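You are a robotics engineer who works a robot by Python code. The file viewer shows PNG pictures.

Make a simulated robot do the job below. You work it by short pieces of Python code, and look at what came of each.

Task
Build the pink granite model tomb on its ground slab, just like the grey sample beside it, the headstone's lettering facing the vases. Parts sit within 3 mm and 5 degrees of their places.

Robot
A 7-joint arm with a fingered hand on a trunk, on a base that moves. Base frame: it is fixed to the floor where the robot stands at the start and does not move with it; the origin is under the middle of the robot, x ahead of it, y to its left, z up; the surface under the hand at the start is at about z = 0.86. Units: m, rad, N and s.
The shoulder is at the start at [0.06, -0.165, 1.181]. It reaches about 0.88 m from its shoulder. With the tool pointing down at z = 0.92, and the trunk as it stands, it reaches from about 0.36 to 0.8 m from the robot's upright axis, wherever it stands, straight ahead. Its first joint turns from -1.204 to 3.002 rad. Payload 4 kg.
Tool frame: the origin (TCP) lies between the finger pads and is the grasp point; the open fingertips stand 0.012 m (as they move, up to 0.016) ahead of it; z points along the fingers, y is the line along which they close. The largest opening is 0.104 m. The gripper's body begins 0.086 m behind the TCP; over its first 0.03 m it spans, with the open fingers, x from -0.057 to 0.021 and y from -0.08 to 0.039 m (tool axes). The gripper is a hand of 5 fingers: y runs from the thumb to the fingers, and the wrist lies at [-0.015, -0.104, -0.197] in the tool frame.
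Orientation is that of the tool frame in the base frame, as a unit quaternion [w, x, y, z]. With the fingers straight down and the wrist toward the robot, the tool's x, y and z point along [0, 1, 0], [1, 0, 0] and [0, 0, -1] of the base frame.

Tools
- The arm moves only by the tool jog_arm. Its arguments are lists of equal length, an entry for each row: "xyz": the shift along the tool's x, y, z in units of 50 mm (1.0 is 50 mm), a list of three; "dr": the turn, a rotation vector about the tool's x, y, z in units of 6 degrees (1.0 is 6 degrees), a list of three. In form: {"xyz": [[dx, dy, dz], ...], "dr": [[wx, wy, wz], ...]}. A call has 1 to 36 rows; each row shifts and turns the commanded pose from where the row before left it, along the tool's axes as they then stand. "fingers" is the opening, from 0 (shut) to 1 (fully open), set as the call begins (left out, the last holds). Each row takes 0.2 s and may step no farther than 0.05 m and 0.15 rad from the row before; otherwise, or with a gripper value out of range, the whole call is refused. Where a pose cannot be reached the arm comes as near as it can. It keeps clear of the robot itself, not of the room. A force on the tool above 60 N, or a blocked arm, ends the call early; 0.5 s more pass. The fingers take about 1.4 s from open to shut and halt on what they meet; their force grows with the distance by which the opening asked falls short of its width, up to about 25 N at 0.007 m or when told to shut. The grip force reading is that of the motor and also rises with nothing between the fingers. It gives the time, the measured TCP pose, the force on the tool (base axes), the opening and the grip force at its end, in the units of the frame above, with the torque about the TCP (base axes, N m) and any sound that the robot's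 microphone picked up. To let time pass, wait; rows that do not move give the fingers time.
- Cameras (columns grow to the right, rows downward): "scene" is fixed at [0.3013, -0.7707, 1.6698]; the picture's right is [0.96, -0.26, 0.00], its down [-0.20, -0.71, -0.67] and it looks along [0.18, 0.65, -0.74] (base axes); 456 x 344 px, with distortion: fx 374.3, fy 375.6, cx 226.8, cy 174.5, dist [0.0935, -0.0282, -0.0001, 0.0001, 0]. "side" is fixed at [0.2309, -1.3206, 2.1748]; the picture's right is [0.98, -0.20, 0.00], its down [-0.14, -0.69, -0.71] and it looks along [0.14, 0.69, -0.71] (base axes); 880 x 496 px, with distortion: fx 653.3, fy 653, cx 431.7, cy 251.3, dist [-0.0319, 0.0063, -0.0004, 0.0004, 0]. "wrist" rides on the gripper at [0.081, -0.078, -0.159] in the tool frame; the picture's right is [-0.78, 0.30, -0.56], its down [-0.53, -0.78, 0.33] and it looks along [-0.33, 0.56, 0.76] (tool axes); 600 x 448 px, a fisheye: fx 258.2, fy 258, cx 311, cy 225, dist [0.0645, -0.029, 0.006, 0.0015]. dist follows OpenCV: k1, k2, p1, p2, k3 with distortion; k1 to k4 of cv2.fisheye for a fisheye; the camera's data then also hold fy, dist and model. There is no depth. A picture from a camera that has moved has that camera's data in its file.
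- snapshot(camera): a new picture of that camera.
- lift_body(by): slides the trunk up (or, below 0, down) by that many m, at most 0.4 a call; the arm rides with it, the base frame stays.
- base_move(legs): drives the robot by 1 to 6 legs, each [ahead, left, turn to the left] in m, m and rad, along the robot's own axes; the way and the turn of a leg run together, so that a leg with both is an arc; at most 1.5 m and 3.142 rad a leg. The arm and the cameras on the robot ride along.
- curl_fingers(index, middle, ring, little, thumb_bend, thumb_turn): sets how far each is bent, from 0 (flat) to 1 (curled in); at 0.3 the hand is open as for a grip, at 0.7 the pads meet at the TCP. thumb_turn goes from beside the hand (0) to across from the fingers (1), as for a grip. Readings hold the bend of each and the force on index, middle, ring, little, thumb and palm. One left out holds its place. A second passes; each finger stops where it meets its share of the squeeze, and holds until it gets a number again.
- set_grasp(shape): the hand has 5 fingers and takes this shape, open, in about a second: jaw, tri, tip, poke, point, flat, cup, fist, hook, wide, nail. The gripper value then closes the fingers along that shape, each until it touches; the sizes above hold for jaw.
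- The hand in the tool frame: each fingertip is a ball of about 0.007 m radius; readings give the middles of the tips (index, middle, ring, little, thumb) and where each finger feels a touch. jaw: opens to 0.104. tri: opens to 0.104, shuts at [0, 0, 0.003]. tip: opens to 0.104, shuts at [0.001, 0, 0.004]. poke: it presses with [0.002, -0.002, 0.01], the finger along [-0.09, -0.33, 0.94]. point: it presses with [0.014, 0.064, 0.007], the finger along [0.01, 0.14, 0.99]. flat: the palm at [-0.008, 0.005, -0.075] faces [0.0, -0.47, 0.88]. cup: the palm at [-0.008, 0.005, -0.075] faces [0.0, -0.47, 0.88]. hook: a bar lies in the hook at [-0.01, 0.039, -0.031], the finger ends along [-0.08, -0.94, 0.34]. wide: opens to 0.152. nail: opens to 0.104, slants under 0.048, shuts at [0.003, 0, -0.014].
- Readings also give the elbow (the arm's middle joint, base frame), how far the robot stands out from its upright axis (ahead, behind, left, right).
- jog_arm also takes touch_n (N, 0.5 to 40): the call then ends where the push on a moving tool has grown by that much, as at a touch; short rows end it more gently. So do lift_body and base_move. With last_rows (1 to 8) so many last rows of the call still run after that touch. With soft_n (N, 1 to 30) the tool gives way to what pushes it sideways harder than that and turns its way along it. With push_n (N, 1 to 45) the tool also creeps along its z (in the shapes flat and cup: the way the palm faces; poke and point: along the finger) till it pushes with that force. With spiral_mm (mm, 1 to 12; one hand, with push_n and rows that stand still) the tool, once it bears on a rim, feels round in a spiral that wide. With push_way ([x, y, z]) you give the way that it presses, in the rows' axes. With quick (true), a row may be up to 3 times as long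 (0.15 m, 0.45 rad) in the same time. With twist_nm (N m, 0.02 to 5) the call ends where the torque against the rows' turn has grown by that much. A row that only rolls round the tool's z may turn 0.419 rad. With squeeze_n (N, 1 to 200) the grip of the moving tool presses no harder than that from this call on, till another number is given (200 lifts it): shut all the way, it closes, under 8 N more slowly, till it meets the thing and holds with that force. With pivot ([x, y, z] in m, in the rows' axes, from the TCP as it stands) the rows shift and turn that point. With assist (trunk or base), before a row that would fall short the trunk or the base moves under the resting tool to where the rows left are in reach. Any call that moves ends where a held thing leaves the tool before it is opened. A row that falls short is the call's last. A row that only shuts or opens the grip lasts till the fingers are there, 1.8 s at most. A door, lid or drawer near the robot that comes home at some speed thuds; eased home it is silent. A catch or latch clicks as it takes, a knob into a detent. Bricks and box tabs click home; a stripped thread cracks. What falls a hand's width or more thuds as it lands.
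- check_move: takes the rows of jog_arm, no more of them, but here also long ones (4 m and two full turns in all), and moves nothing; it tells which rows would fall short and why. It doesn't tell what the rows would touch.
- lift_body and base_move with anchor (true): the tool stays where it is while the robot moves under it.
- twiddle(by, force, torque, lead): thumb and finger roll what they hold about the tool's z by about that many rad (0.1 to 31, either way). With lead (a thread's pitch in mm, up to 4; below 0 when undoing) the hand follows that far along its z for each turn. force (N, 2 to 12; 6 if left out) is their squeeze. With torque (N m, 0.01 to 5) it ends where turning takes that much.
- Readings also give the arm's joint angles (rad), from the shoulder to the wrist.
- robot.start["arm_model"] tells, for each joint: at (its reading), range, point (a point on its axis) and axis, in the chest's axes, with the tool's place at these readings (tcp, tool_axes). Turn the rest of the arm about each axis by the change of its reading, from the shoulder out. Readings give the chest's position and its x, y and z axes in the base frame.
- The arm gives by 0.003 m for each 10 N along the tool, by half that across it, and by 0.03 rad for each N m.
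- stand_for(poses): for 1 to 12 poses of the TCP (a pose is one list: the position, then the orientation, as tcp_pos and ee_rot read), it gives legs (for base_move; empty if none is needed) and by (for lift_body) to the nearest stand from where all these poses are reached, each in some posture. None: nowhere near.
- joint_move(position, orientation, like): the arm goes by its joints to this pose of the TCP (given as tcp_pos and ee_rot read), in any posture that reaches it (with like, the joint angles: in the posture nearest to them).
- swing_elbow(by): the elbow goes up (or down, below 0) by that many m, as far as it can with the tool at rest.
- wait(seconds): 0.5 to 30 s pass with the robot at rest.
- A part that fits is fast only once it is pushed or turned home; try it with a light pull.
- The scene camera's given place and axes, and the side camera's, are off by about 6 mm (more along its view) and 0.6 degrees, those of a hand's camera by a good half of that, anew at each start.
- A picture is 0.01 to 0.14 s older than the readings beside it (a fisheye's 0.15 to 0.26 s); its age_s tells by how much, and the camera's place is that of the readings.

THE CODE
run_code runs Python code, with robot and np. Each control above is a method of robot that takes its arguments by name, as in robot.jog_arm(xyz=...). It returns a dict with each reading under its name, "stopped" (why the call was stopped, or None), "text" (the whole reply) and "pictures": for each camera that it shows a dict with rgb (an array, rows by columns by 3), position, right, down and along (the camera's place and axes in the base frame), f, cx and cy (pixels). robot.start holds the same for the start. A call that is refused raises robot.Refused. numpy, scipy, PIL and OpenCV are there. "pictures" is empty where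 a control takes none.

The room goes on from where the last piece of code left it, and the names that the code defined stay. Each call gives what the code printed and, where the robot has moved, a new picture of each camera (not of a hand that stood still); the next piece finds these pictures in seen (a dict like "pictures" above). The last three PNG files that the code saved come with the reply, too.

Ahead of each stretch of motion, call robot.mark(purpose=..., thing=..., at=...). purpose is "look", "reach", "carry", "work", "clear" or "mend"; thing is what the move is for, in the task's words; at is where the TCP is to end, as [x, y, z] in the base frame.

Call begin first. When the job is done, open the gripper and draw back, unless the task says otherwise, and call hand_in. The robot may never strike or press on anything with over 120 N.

Request:
begin()

```text
The code runs in /workdir/runs/start0.
time_s: 0.0
tcp_pos: [0.2873, -0.4837, 1.1107]
ee_rot: [0.0, 0.707, 0.707, 0.0]
contact_force: [0.1, 0.0, 0.4]
torque: [-0.01, 0.03, -0.02]
gripper_width: 0.1035
grip_force: 0.1
shape: jaw
bend: [0.3, 0.3, 0.3, 0.3, 0.3, 0.97]
finger forces: [0.1, 0.0, 0.0, 0.1, 0.0, 0.0]
fingertips: [[0.0064, 0.0582, 0.0024], [-0.0116, 0.058, 0.0035], [-0.0283, 0.059, 0.0004], [-0.0433, 0.0564, -0.0196], [-0.0001, -0.059, 0.0021]]
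joint angles: [1.293, 2.239, -1.038, 2.061, 1.939, -1.115, -0.113]
elbow: [-0.1258, -0.4437, 1.2473]
trunk travel left (down, up): [-0.676, 0.234]
robot x, y, heading: [0.0005, 0.0021, 0.002]
stands out: [0.363, 0.24, 0.24, 0.546]
chest position: [-0.0, -0.0047, 1.1805]
chest axes: [[1.0, 0.0, 0.0002], [0.0, 1.0, 0.004], [-0.0002, -0.004, 1.0]]
at 0 s; pictures: scene, wrist, side
```

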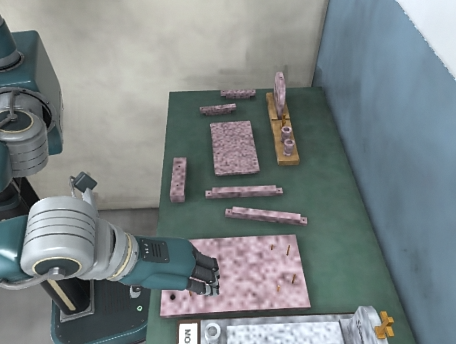

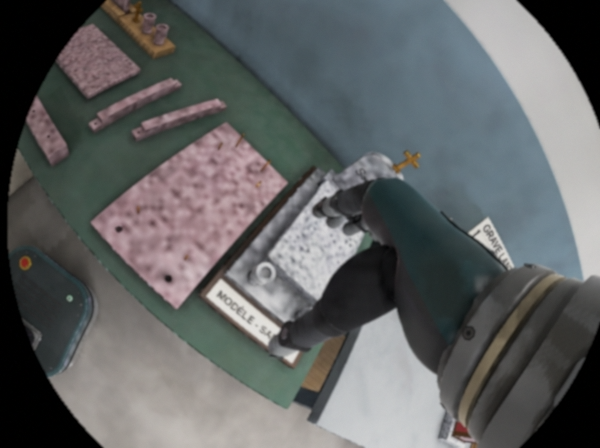

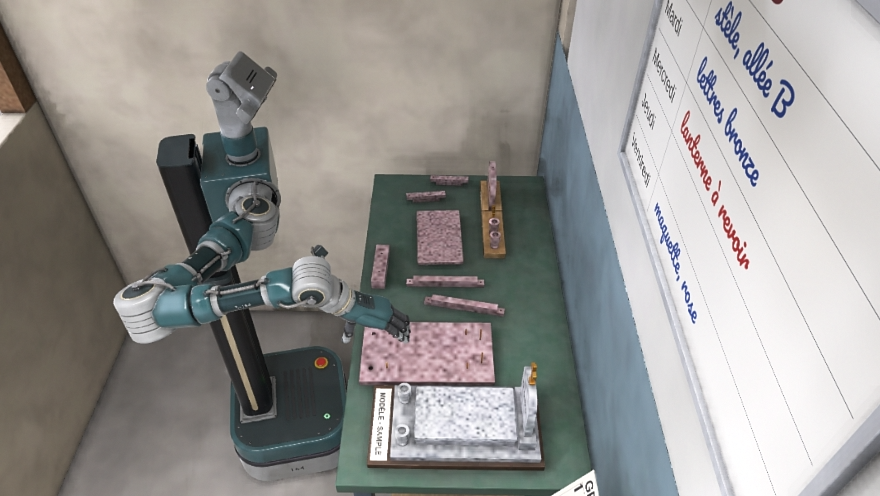

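```python
import cv2, os
from PIL import Image
print(os.getcwd())
print(robot.start.keys())
for k,v in robot.start.items():
    if k not in('pictures',): print(k, v)
P=robot.start['pictures']
for k,v in P.items():
    print(k,{a:b for a,b in v.items() if a!='rgb'}, v['rgb'].shape)
def crop(img,x0,y0,x1,y1,s,name):
    c=img[y0:y1,x0:x1]
    c=cv2.resize(c,None,fx=s,fy=s,interpolation=cv2.INTER_CUBIC)
    Image.fromarray(c).save(name)
crop(P['side']['rgb'],340,310,580,490,5,'a.png')
crop(P['side']['rgb'],350,150,560,330,5,'b.png')
crop(P['scene']['rgb'],140,55,410,344,4,'c.png')
```

```text
/workdir/runs/start0
dict_keys(['stopped', 'text', 'time_s', 'tcp_pos', 'ee_rot', 'contact_force', 'torque', 'gripper_width', 'grip_force', 'shape', 'bend', 'finger forces', 'fingertips', 'joint angles', 'elbow', 'trunk travel left (down, up)', 'robot x, y, heading', 'stands out', 'chest position', 'chest axes', 'pictures', 'arm_model'])
stopped None
text time_s: 0.0
tcp_pos: [0.2873, -0.4837, 1.1107]
ee_rot: [0.0, 0.707, 0.707, 0.0]
contact_force: [0.1, 0.0, 0.4]
torque: [-0.01, 0.03, -0.02]
gripper_width: 0.1035
grip_force: 0.1
shape: jaw
bend: [0.3, 0.3, 0.3, 0.3, 0.3, 0.97]
finger forces: [0.1, 0.0, 0.0, 0.1, 0.0, 0.0]
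fingertips: [[0.0064, 0.0582, 0.0024], [-0.0116, 0.058, 0.0035], [-0.0283, 0.059, 0.0004], [-0.0433, 0.0564, -0.0196], [-0.0001, -0.059, 0.0021]]
joint angles: [1.293, 2.239, -1.038, 2.061, 1.939, -1.115, -0.113]
elbow: [-0.1258, -0.4437, 1.2473]
trunk travel left (down, up): [-0.676, 0.234]
robot x, y, heading: [0.0005, 0.0021, 0.002]
stands out: [0.363, 0.24, 0.24, 0.546]
chest position: [-0.0, -0.0047, 1.1805]
chest axes: [[1.0, 0.0, 0.0002], [0.0, 1.0, 0.004], [-0.0002, -0.004, 1.0]]
time_s 0.0
tcp_pos [0.2873, -0.4837, 1.1107]
ee_rot [0.0, 0.707, 0.707, 0.0]
contact_force [0.1, 0.0, 0.4]
torque [-0.01, 0.03, -0.02]
gripper_width 0.1035
grip_force 0.1
shape jaw
bend [0.3, 0.3, 0.3, 0.3, 0.3, 0.97]
finger forces [0.1, 0.0, 0.0, 0.1, 0.0, 0.0]
fingertips [[0.0064, 0.0582, 0.0024], [-0.0116, 0.058, 0.0035], [-0.0283, 0.059, 0.0004], [-0.0433, 0.0564, -0.0196], [-0.0001, -0.059, 0.0021]]
joint angles [1.293, 2.239, -1.038, 2.061, 1.939, -1.115, -0.113]
elbow [-0.1258, -0.4437, 1.2473]
trunk travel left (down, up) [-0.676, 0.234]
robot x, y, heading [0.0005, 0.0021, 0.002]
stands out [0.363, 0.24, 0.24, 0.546]
chest position [-0.0, -0.0047, 1.1805]
chest axes [[1.0, 0.0, 0.0002], [0.0, 1.0, 0.004], [-0.0002, -0.004, 1.0]]
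arm_model {'at': [1.29242, 2.23873, -1.0376, 2.06123, 1.93854, -1.11614, -0.11292], 'range': [[-1.15192, 2.96706], [-0.40143, 2.56563], [-2.56563, 2.56563], [0.03491, 2.51327], [-2.86234, 2.86234], [-2.00713, 2.00713], [-3.00197, 3.00197]], 'point': [[0.0602, -0.0903, 0.0003], [0.0602, -0.1603, 0.0005], [-0.0005, -0.2403, 0.0182], [-0.1264, -0.4376, 0.0656], [-0.0294, -0.4667, 0.0907], [0.1832, -0.4884, 0.1315], [0.2163, -0.4888, 0.0875]], 'axis': [[0.0, -1.0, 0.004], [-0.275, -0.0039, -0.9614], [-0.5955, -0.7844, 0.1735], [-0.1468, 0.3186, 0.9365], [0.9772, -0.1, 0.1872], [-0.0903, -0.9941, -0.0598], [0.6018, -0.0066, -0.7987]], 'slides': [False, False, False, False, False, False, False], 'tcp': [0.2876, -0.4751, -0.0659], 'tool_axes': [[0.0003, 1.0, -0.008], [1.0, -0.0003, -0.0001], [-0.0001, -0.008, -1.0]]}
scene {'position': array([ 0.3013, -0.7707,  1.6698]), 'right': array([ 0.9644, -0.2644,  0.    ]), 'down': array([-0.196, -0.715, -0.671]), 'along': array([ 0.1774,  0.6472, -0.7414]), 'f': 374.3, 'cx': 226.8, 'cy': 174.5, 'fy': 375.6, 'dist': array([ 0.0935, -0.0282, -0.0001,  0.0001,  0.    ]), 'model': 'radial', 'age_s': 0.025} (344, 456, 3)
wrist {'position': array([ 0.2105, -0.4012,  1.2696]), 'right': array([ 0.2955, -0.7758,  0.5576]), 'down': array([-0.7771, -0.5346, -0.3322]), 'along': array([ 0.5558, -0.3351, -0.7608]), 'f': 258.2, 'cx': 311.0, 'cy': 225.0, 'fy': 258.0, 'dist': array([ 0.0645, -0.029 ,  0.006 ,  0.0015]), 'model': 'fisheye', 'age_s': 0.248} (448, 600, 3)
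side {'position': array([ 0.2309, -1.3206,  2.1748]), 'right': array([ 0.9797, -0.2003,  0.    ]), 'down': array([-0.1412, -0.6908, -0.7091]), 'along': array([ 0.1421,  0.6948, -0.7051]), 'f': 653.3, 'cx': 431.7, 'cy': 251.3, 'fy': 653.0, 'dist': array([-0.0319,  0.0063, -0.0004,  0.0004,  0.    ]), 'model': 'radial', 'age_s': 0.025} (496, 880, 3)
at 0 s; pictures: a.png, b.png, c.png
```

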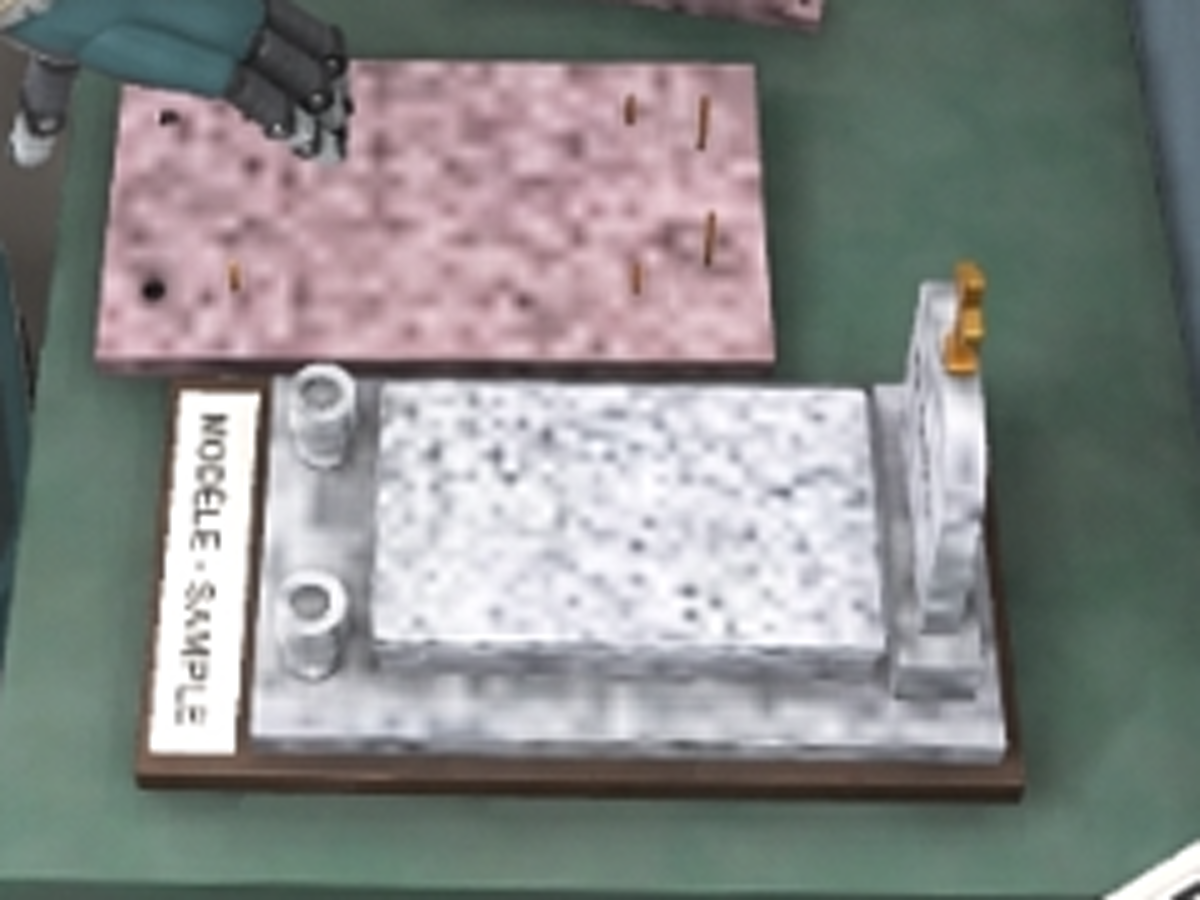

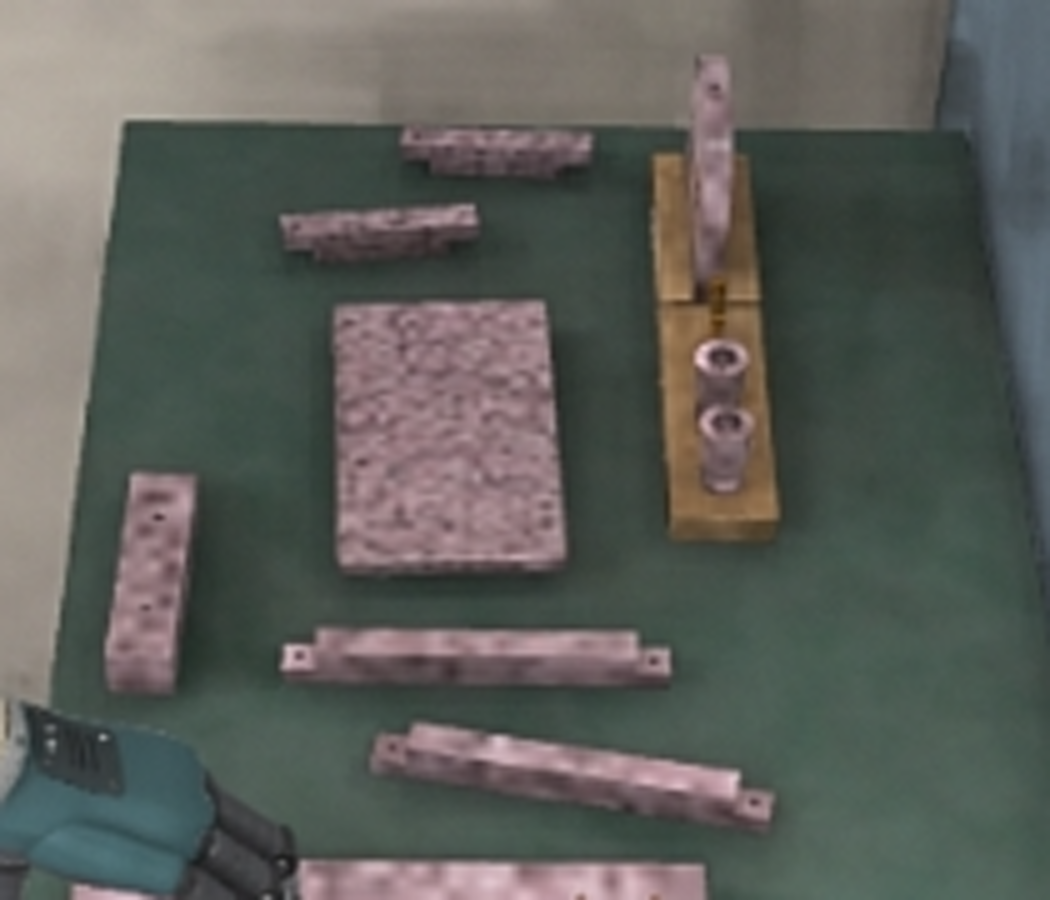

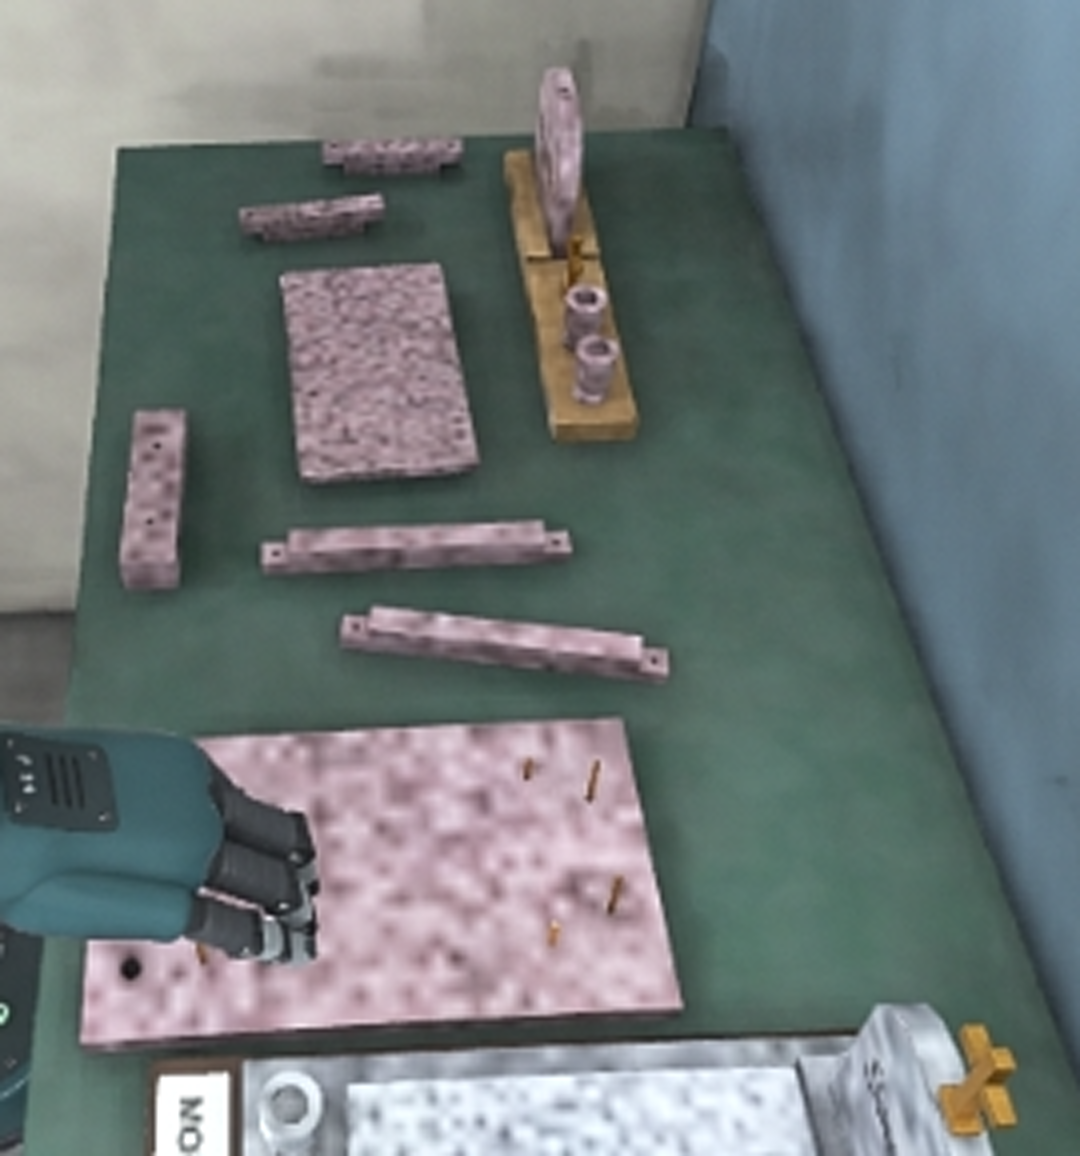

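```python
import pickle, time
from scipy.spatial.transform import Rotation as Rot
def camR(c): 
    R=np.array([c['right'],c['down'],c['along']],float)
    u,s,vt=np.linalg.svd(R); return u@vt
def proj(c,X):
    X=np.asarray(X,float); sh=X.shape[:-1]; X=X.reshape(-1,3)
    p=(X-np.asarray(c['position']))@camR(c).T
    d=c['dist']
    if c['model']=='fisheye':
        r=np.hypot(p[:,0],p[:,1]); th=np.arctan2(r,p[:,2])
        td=th*(1+d[0]*th**2+d[1]*th**4+d[2]*th**6+d[3]*th**8)
        s=td/np.maximum(r,1e-12); x=p[:,0]*s; y=p[:,1]*s
    else:
        a=p[:,0]/p[:,2]; b=p[:,1]/p[:,2]; r2=a*a+b*b
        k=1+d[0]*r2+d[1]*r2**2+d[4]*r2**3
        x=a*k+2*d[2]*a*b+d[3]*(r2+2*a*a); y=b*k+d[2]*(r2+2*b*b)+2*d[3]*a*b
    return np.stack([c['f']*x+c['cx'],c['fy']*y+c['cy']],-1).reshape(sh+(2,))
def ray(c,uv):
    uv=np.asarray(uv,float); sh=uv.shape[:-1]; uv=uv.reshape(-1,2)
    x=(uv[:,0]-c['cx'])/c['f']; y=(uv[:,1]-c['cy'])/c['fy']; d=c['dist']
    if c['model']=='fisheye':
        td=np.hypot(x,y); th=td.copy()
        for i in range(20):
            f=th*(1+d[0]*th**2+d[1]*th**4+d[2]*th**6+d[3]*th**8)-td
            df=1+3*d[0]*th**2+5*d[1]*th**4+7*d[2]*th**6+9*d[3]*th**8
            th-=f/df
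        s=np.sin(th)/np.maximum(td,1e-12); v=np.stack([x*s,y*s,np.cos(th)],-1)
    else:
        a=x.copy(); b=y.copy()
        for i in range(30):
            r2=a*a+b*b; k=1+d[0]*r2+d[1]*r2**2+d[4]*r2**3
            a=(x-2*d[2]*a*b-d[3]*(r2+2*a*a))/k; b=(y-d[2]*(r2+2*b*b)-2*d[3]*a*b)/k
        v=np.stack([a,b,np.ones_like(a)],-1); v/=np.linalg.norm(v,axis=1)[:,None]
    return (v@camR(c)).reshape(sh+(3,))
def onz(c,uv,z):
    r=ray(c,uv); o=np.asarray(c['position'])
    t=(z-o[2])/r[...,2]; return o+r*t[...,None]
def tri(obs):
    A=np.zeros((3,3)); b=np.zeros(3)
    for c,uv in obs:
        r=ray(c,uv); M=np.eye(3)-np.outer(r,r); A+=M; b+=M@np.asarray(c['position'])
    X=np.linalg.solve(A,b)
    return X,[np.round(proj(c,X)-np.asarray(uv),2) for c,uv in obs]
def snap(cam,n=6):
    ims=[]
    for i in range(n):
        r=robot.snapshot(camera=cam); c=r['pictures'][cam]; ims.append(c['rgb'].astype(np.float32))
    c=dict(c); c['rgb']=np.mean(ims,0); c['sd']=float(np.std(ims,0).mean())
    return c
def u8(a): return np.clip(a,0,255).astype(np.uint8)
def zoom(c,x0,y0,x1,y1,s,name,grid=10,gam=1.0,pts=None,lines=None):
    img=c['rgb'] if isinstance(c,dict) else c
    W=int((x1-x0)*s);H=int((y1-y0)*s)
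    M=np.array([[1/s,0,x0],[0,1/s,y0]],float)
    o=cv2.warpAffine(img.astype(np.float32),M,(W,H),flags=cv2.INTER_CUBIC|cv2.WARP_INVERSE_MAP)
    o=u8(255*(np.clip(o,0,255)/255)**gam).copy()
    if grid:
        for x in range(int(np.ceil(x0/grid))*grid,int(x1),grid):
            X=int((x-x0)*s); cv2.line(o,(X,0),(X,8),(255,255,0),1); cv2.putText(o,str(x),(X+2,18),0,0.35,(255,255,0),1)
        for y in range(int(np.ceil(y0/grid))*grid,int(y1),grid):
            Y=int((y-y0)*s); cv2.line(o,(0,Y),(8,Y),(255,255,0),1); cv2.putText(o,str(y),(10,Y+4),0,0.35,(255,255,0),1)
    if lines is not None:
        for L in lines:
            q=((np.asarray(L)-[x0,y0])*s*16).astype(np.int32)
            cv2.polylines(o,[q],False,(0,255,255),1,cv2.LINE_AA,4)
    if pts is not None:
        for p in pts:
            q=((np.asarray(p)-[x0,y0])*s).round().astype(int); cv2.drawMarker(o,tuple(int(a) for a in q),(255,0,0),cv2.MARKER_CROSS,9,1)
    if name: Image.fromarray(o).save(name)
    return o
S0={k:snap(k,10) for k in('scene','side','wrist')}
print({k:v['sd'] for k,v in S0.items()})
zoom(S0['wrist'],80,110,320,320,5,'a.png')
zoom(S0['wrist'],190,140,430,380,4.5,'b.png')
zoom(S0['wrist'],20,0,240,170,5,'c.png')
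```

```text
{'scene': 0.7462568283081055, 'side': 0.7223561406135559, 'wrist': 5.32932710647583}
at 0 s; pictures: a.png, b.png, c.png
```

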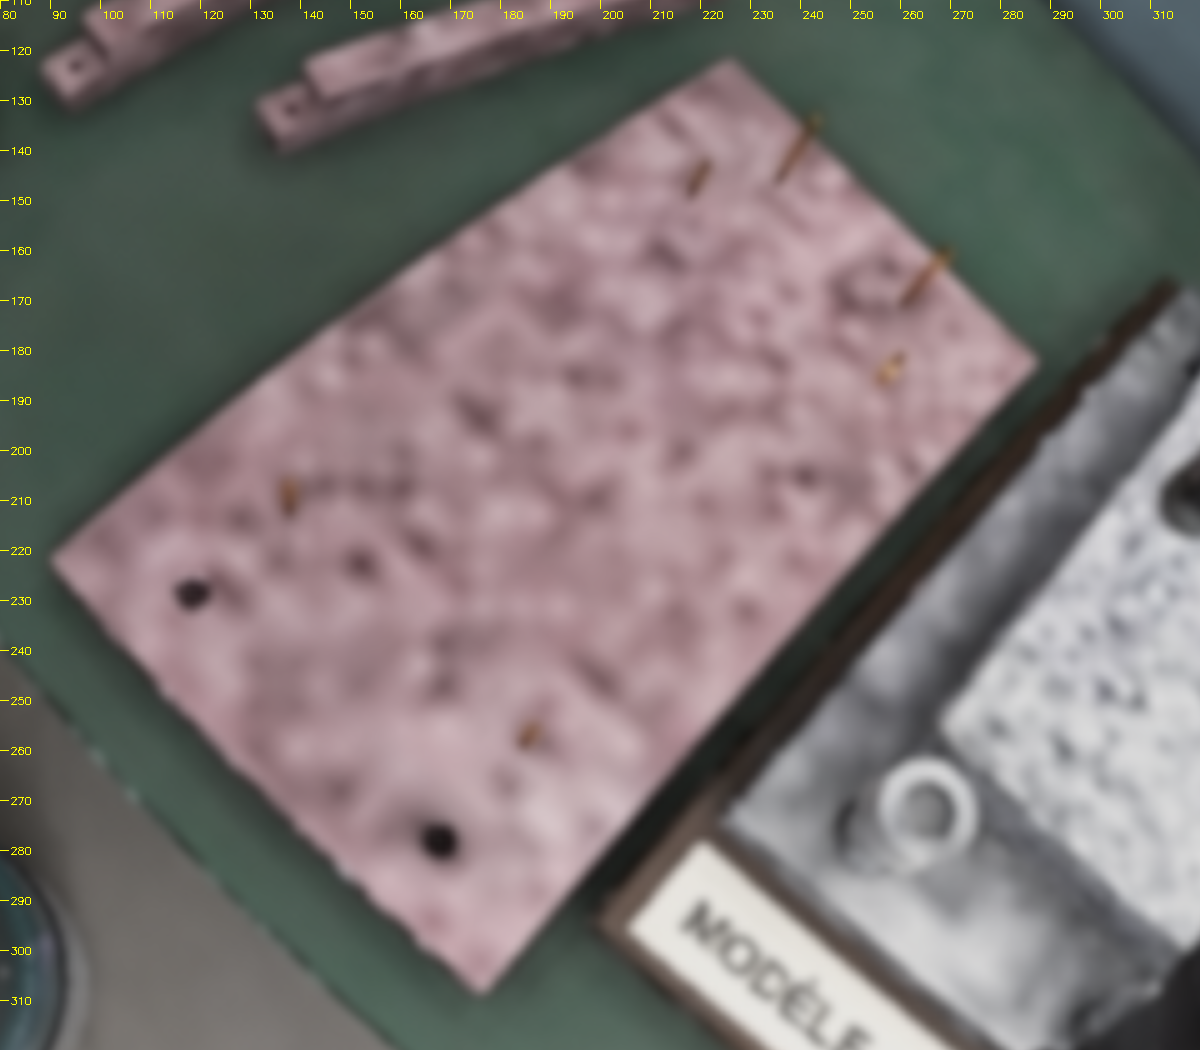

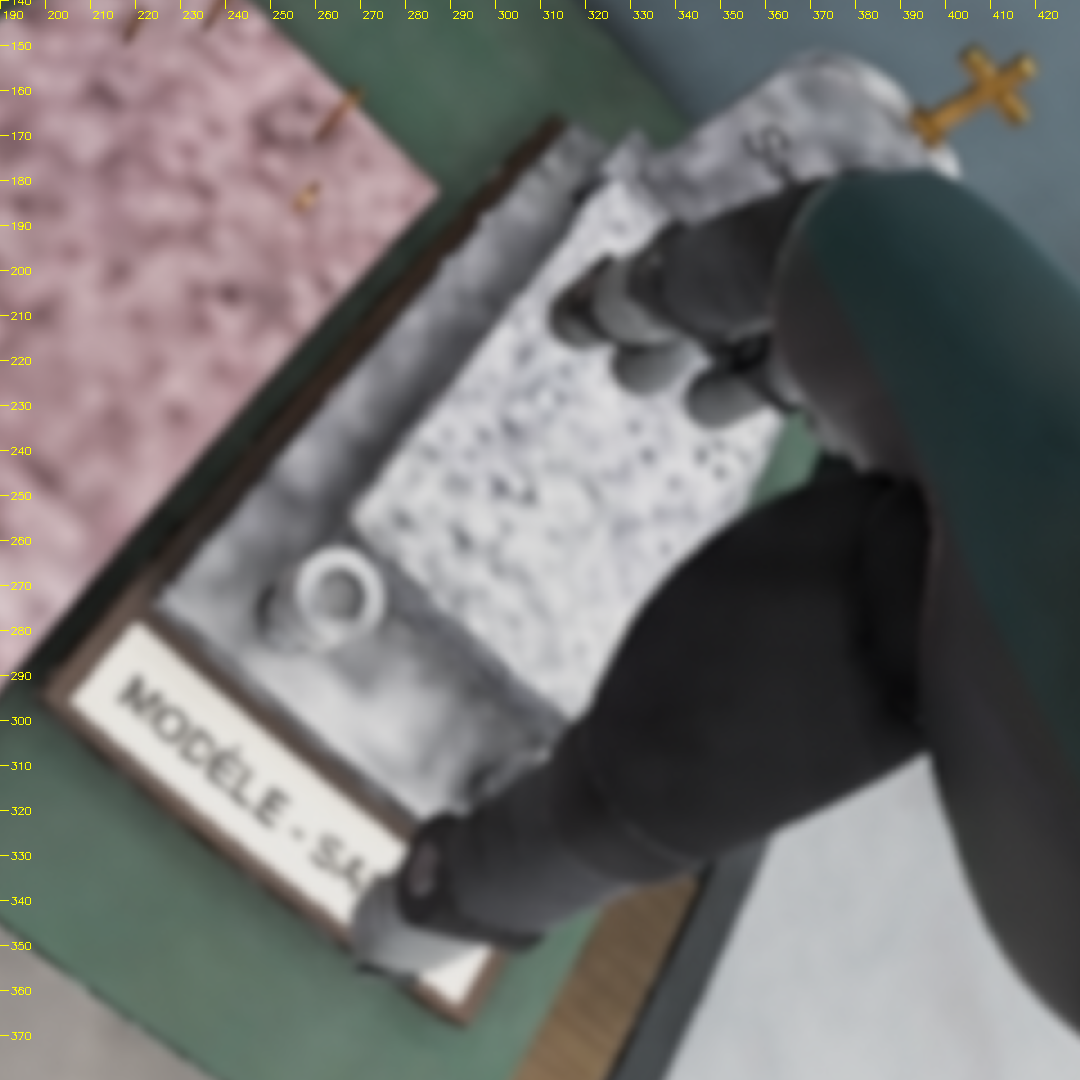

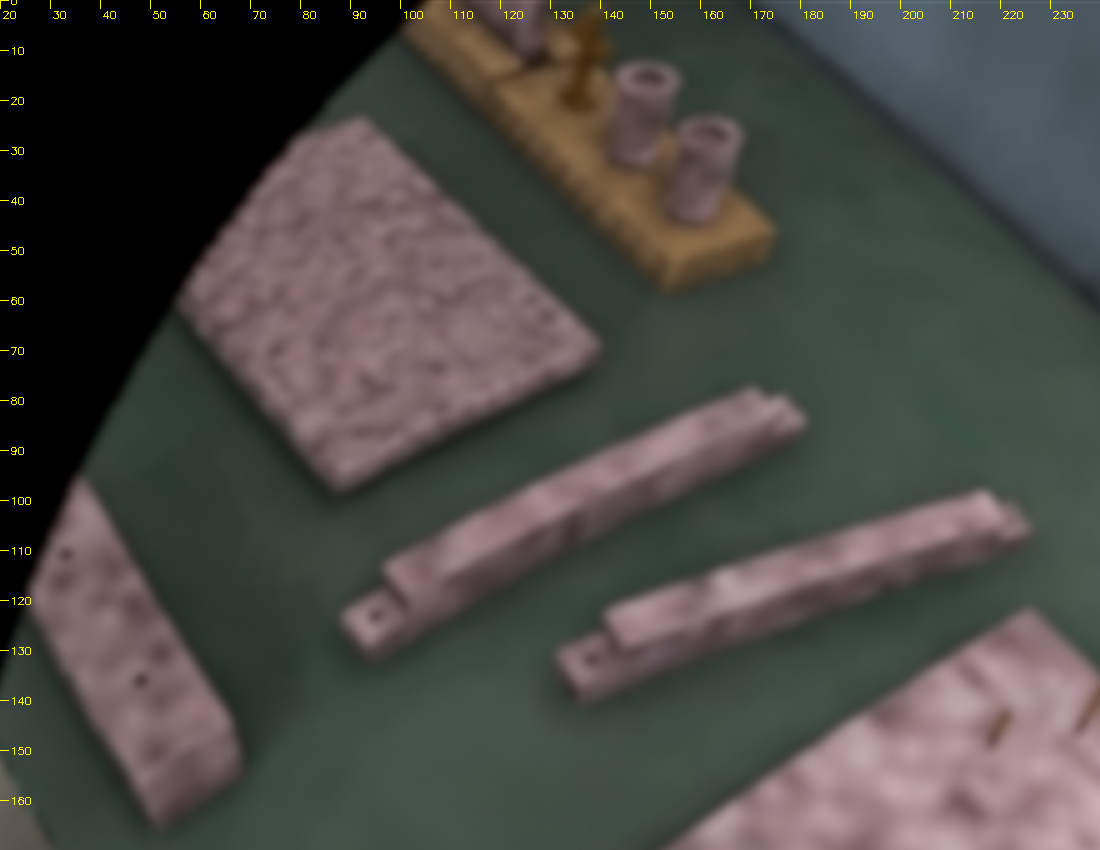

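```python
zoom(S0['side'],350,310,510,400,8,'a.png')
zoom(S0['scene'],150,220,320,330,7.5,'b.png')
zoom(S0['side'],360,350,560,480,6.5,'c.png')
```

```text
at 0 s; pictures: a.png, b.png, c.png
```

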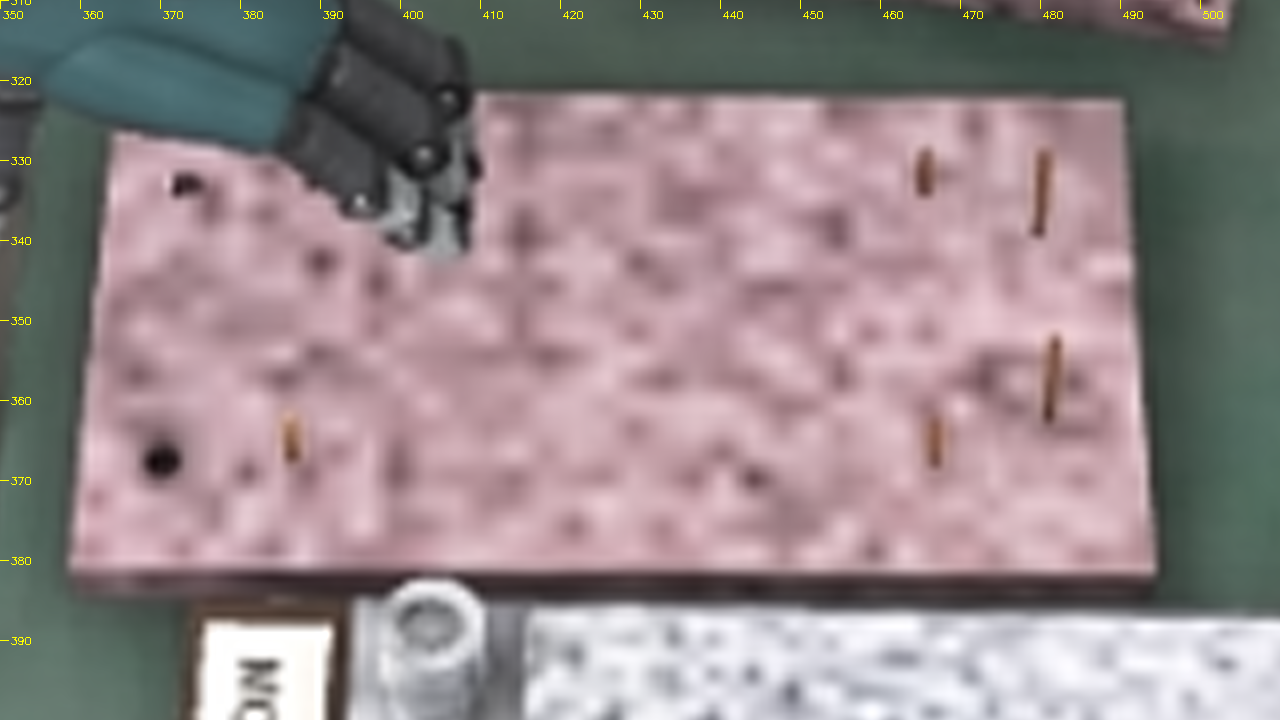

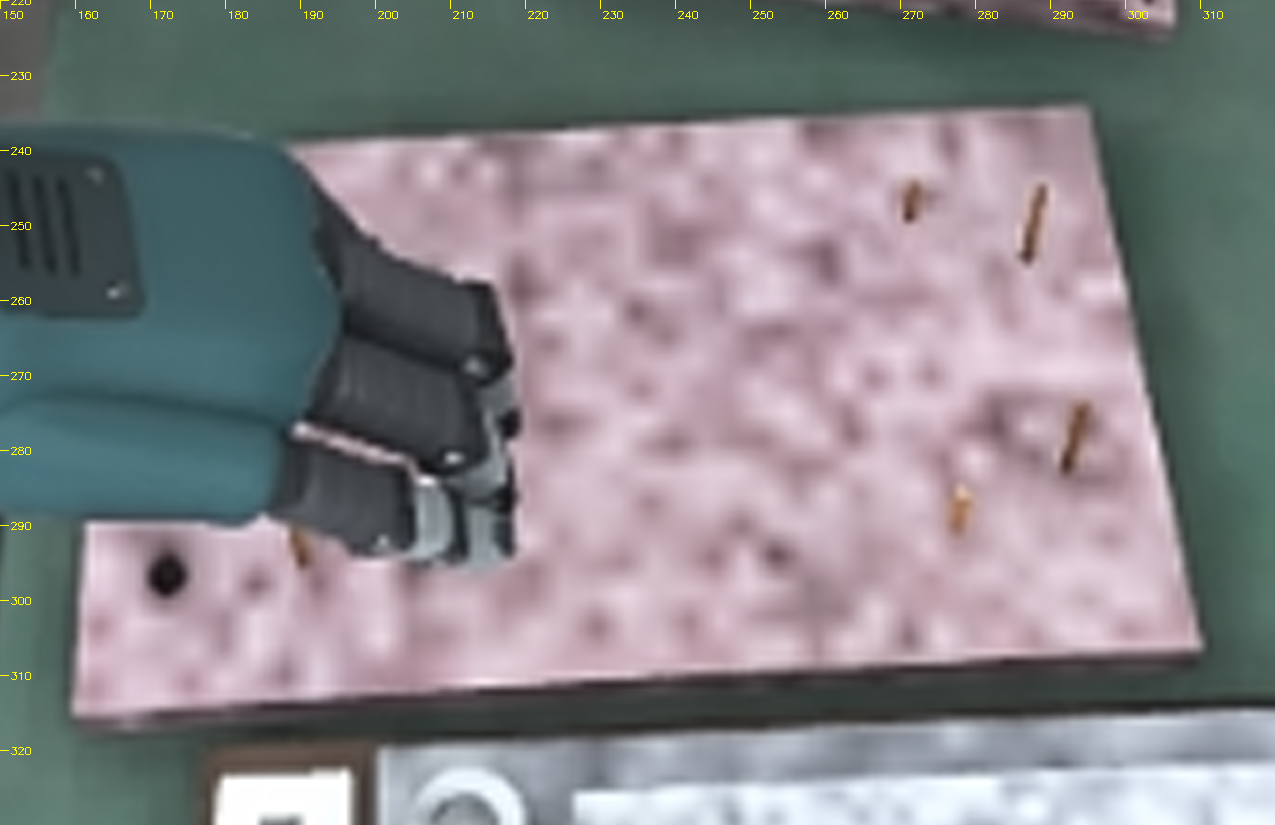

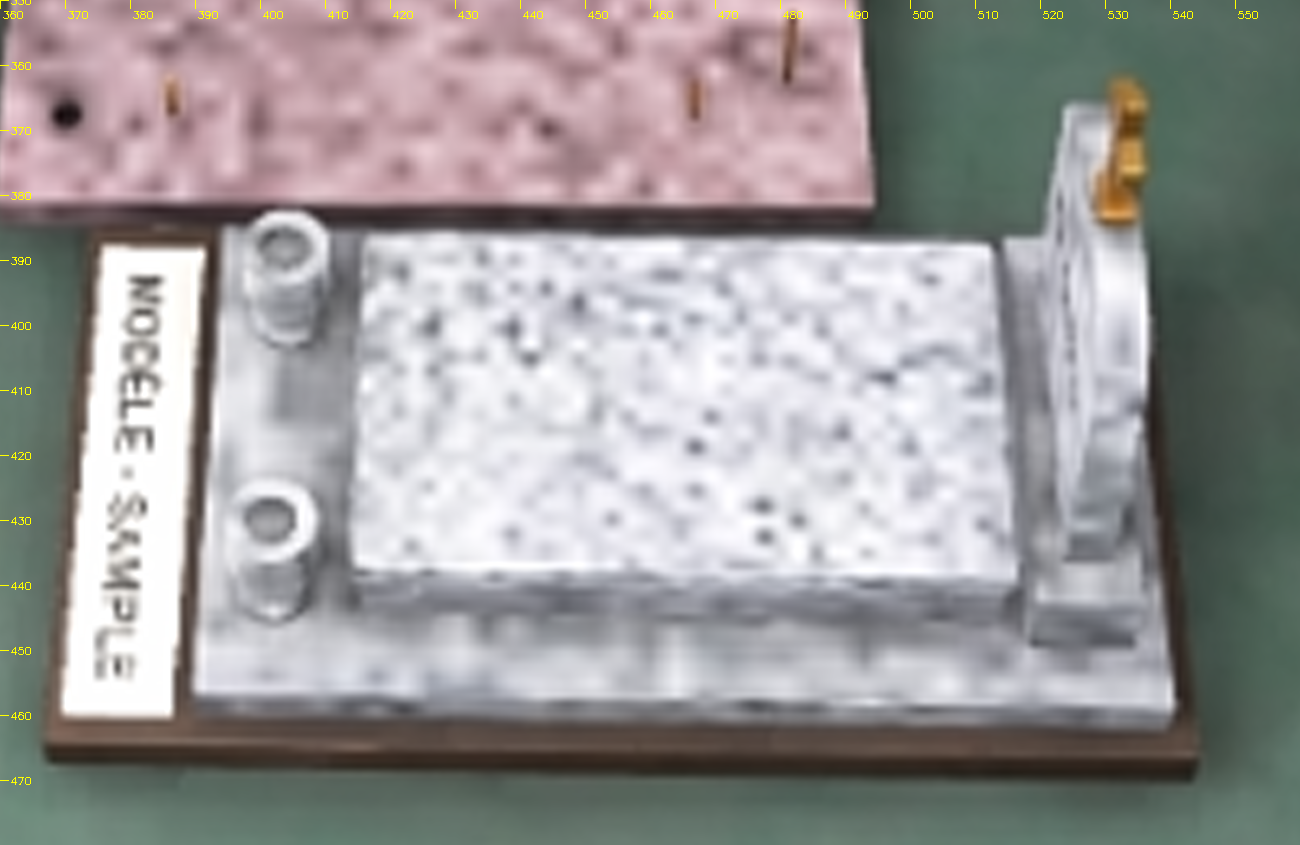

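```python
zoom(S0['side'],360,235,520,325,8,'a.png')
zoom(S0['scene'],160,145,320,235,8,'b.png')
zoom(S0['side'],395,150,525,270,9,'c.png')
```

```text
at 0 s; pictures: a.png, b.png, c.png
```

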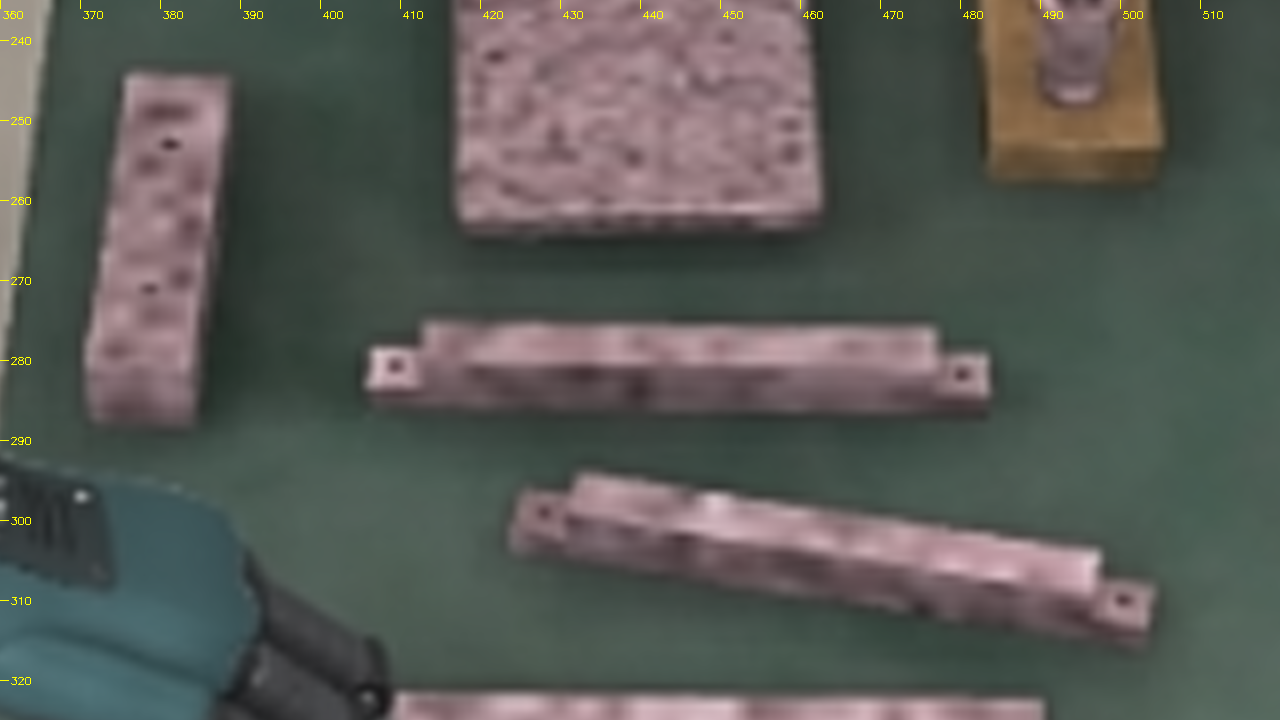

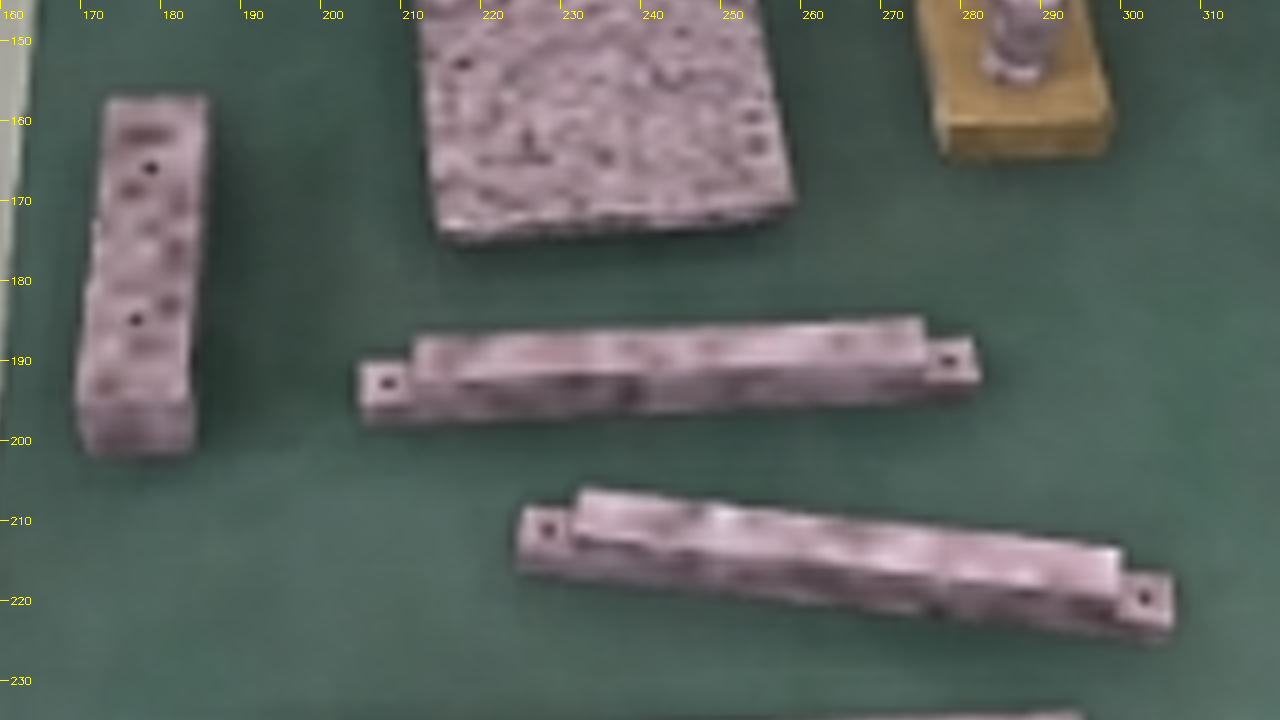

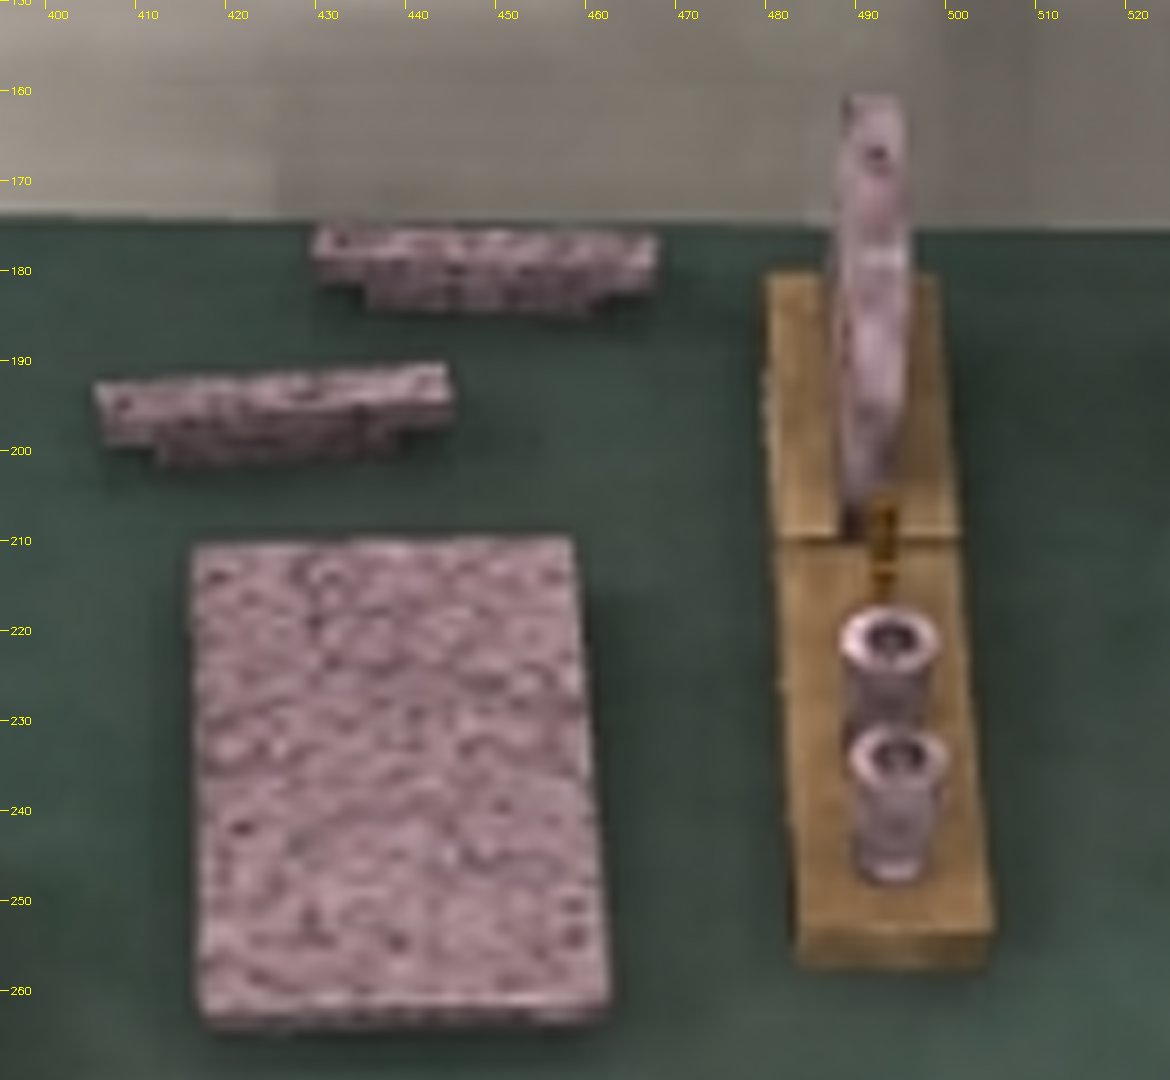

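```python
zoom(S0['scene'],190,60,320,180,9,'a.png')
def toolR(r): 
    q=r['ee_rot']; return Rot.from_quat([q[1],q[2],q[3],q[0]]).as_matrix()
r0=robot.snapshot(camera='wrist')
print(r0['text'])
R=toolR(robot.start); t=np.array(robot.start['tcp_pos'])
tips=np.array(robot.start['fingertips'])@R.T+t
print(proj(S0['wrist'],tips))
zoom(S0['wrist'],250,170,400,370,5,'b.png',pts=proj(S0['wrist'],tips),gam=0.7)
zoom(S0['side'],330,290,430,360,12,'c.png',pts=proj(S0['side'],tips))
c=S0['wrist']
print('cam in tool', (c['position']-t)@R, camR(c)@R)
```

```text
taken
[[321.38691596 212.71951813]
 [335.95061074 224.44828602]
 [351.86368072 232.26378581]
 [378.57881936 236.41959122]
 [280.35272531 350.65472035]]
cam in tool [ 0.0825 -0.0768 -0.1589] [[-0.77579535  0.29543959 -0.55754554]
 [-0.53464327 -0.77705828  0.33217015]
 [-0.33510916  0.55578403  0.76079298]]
at 0 s; pictures: a.png, b.png, c.png
```

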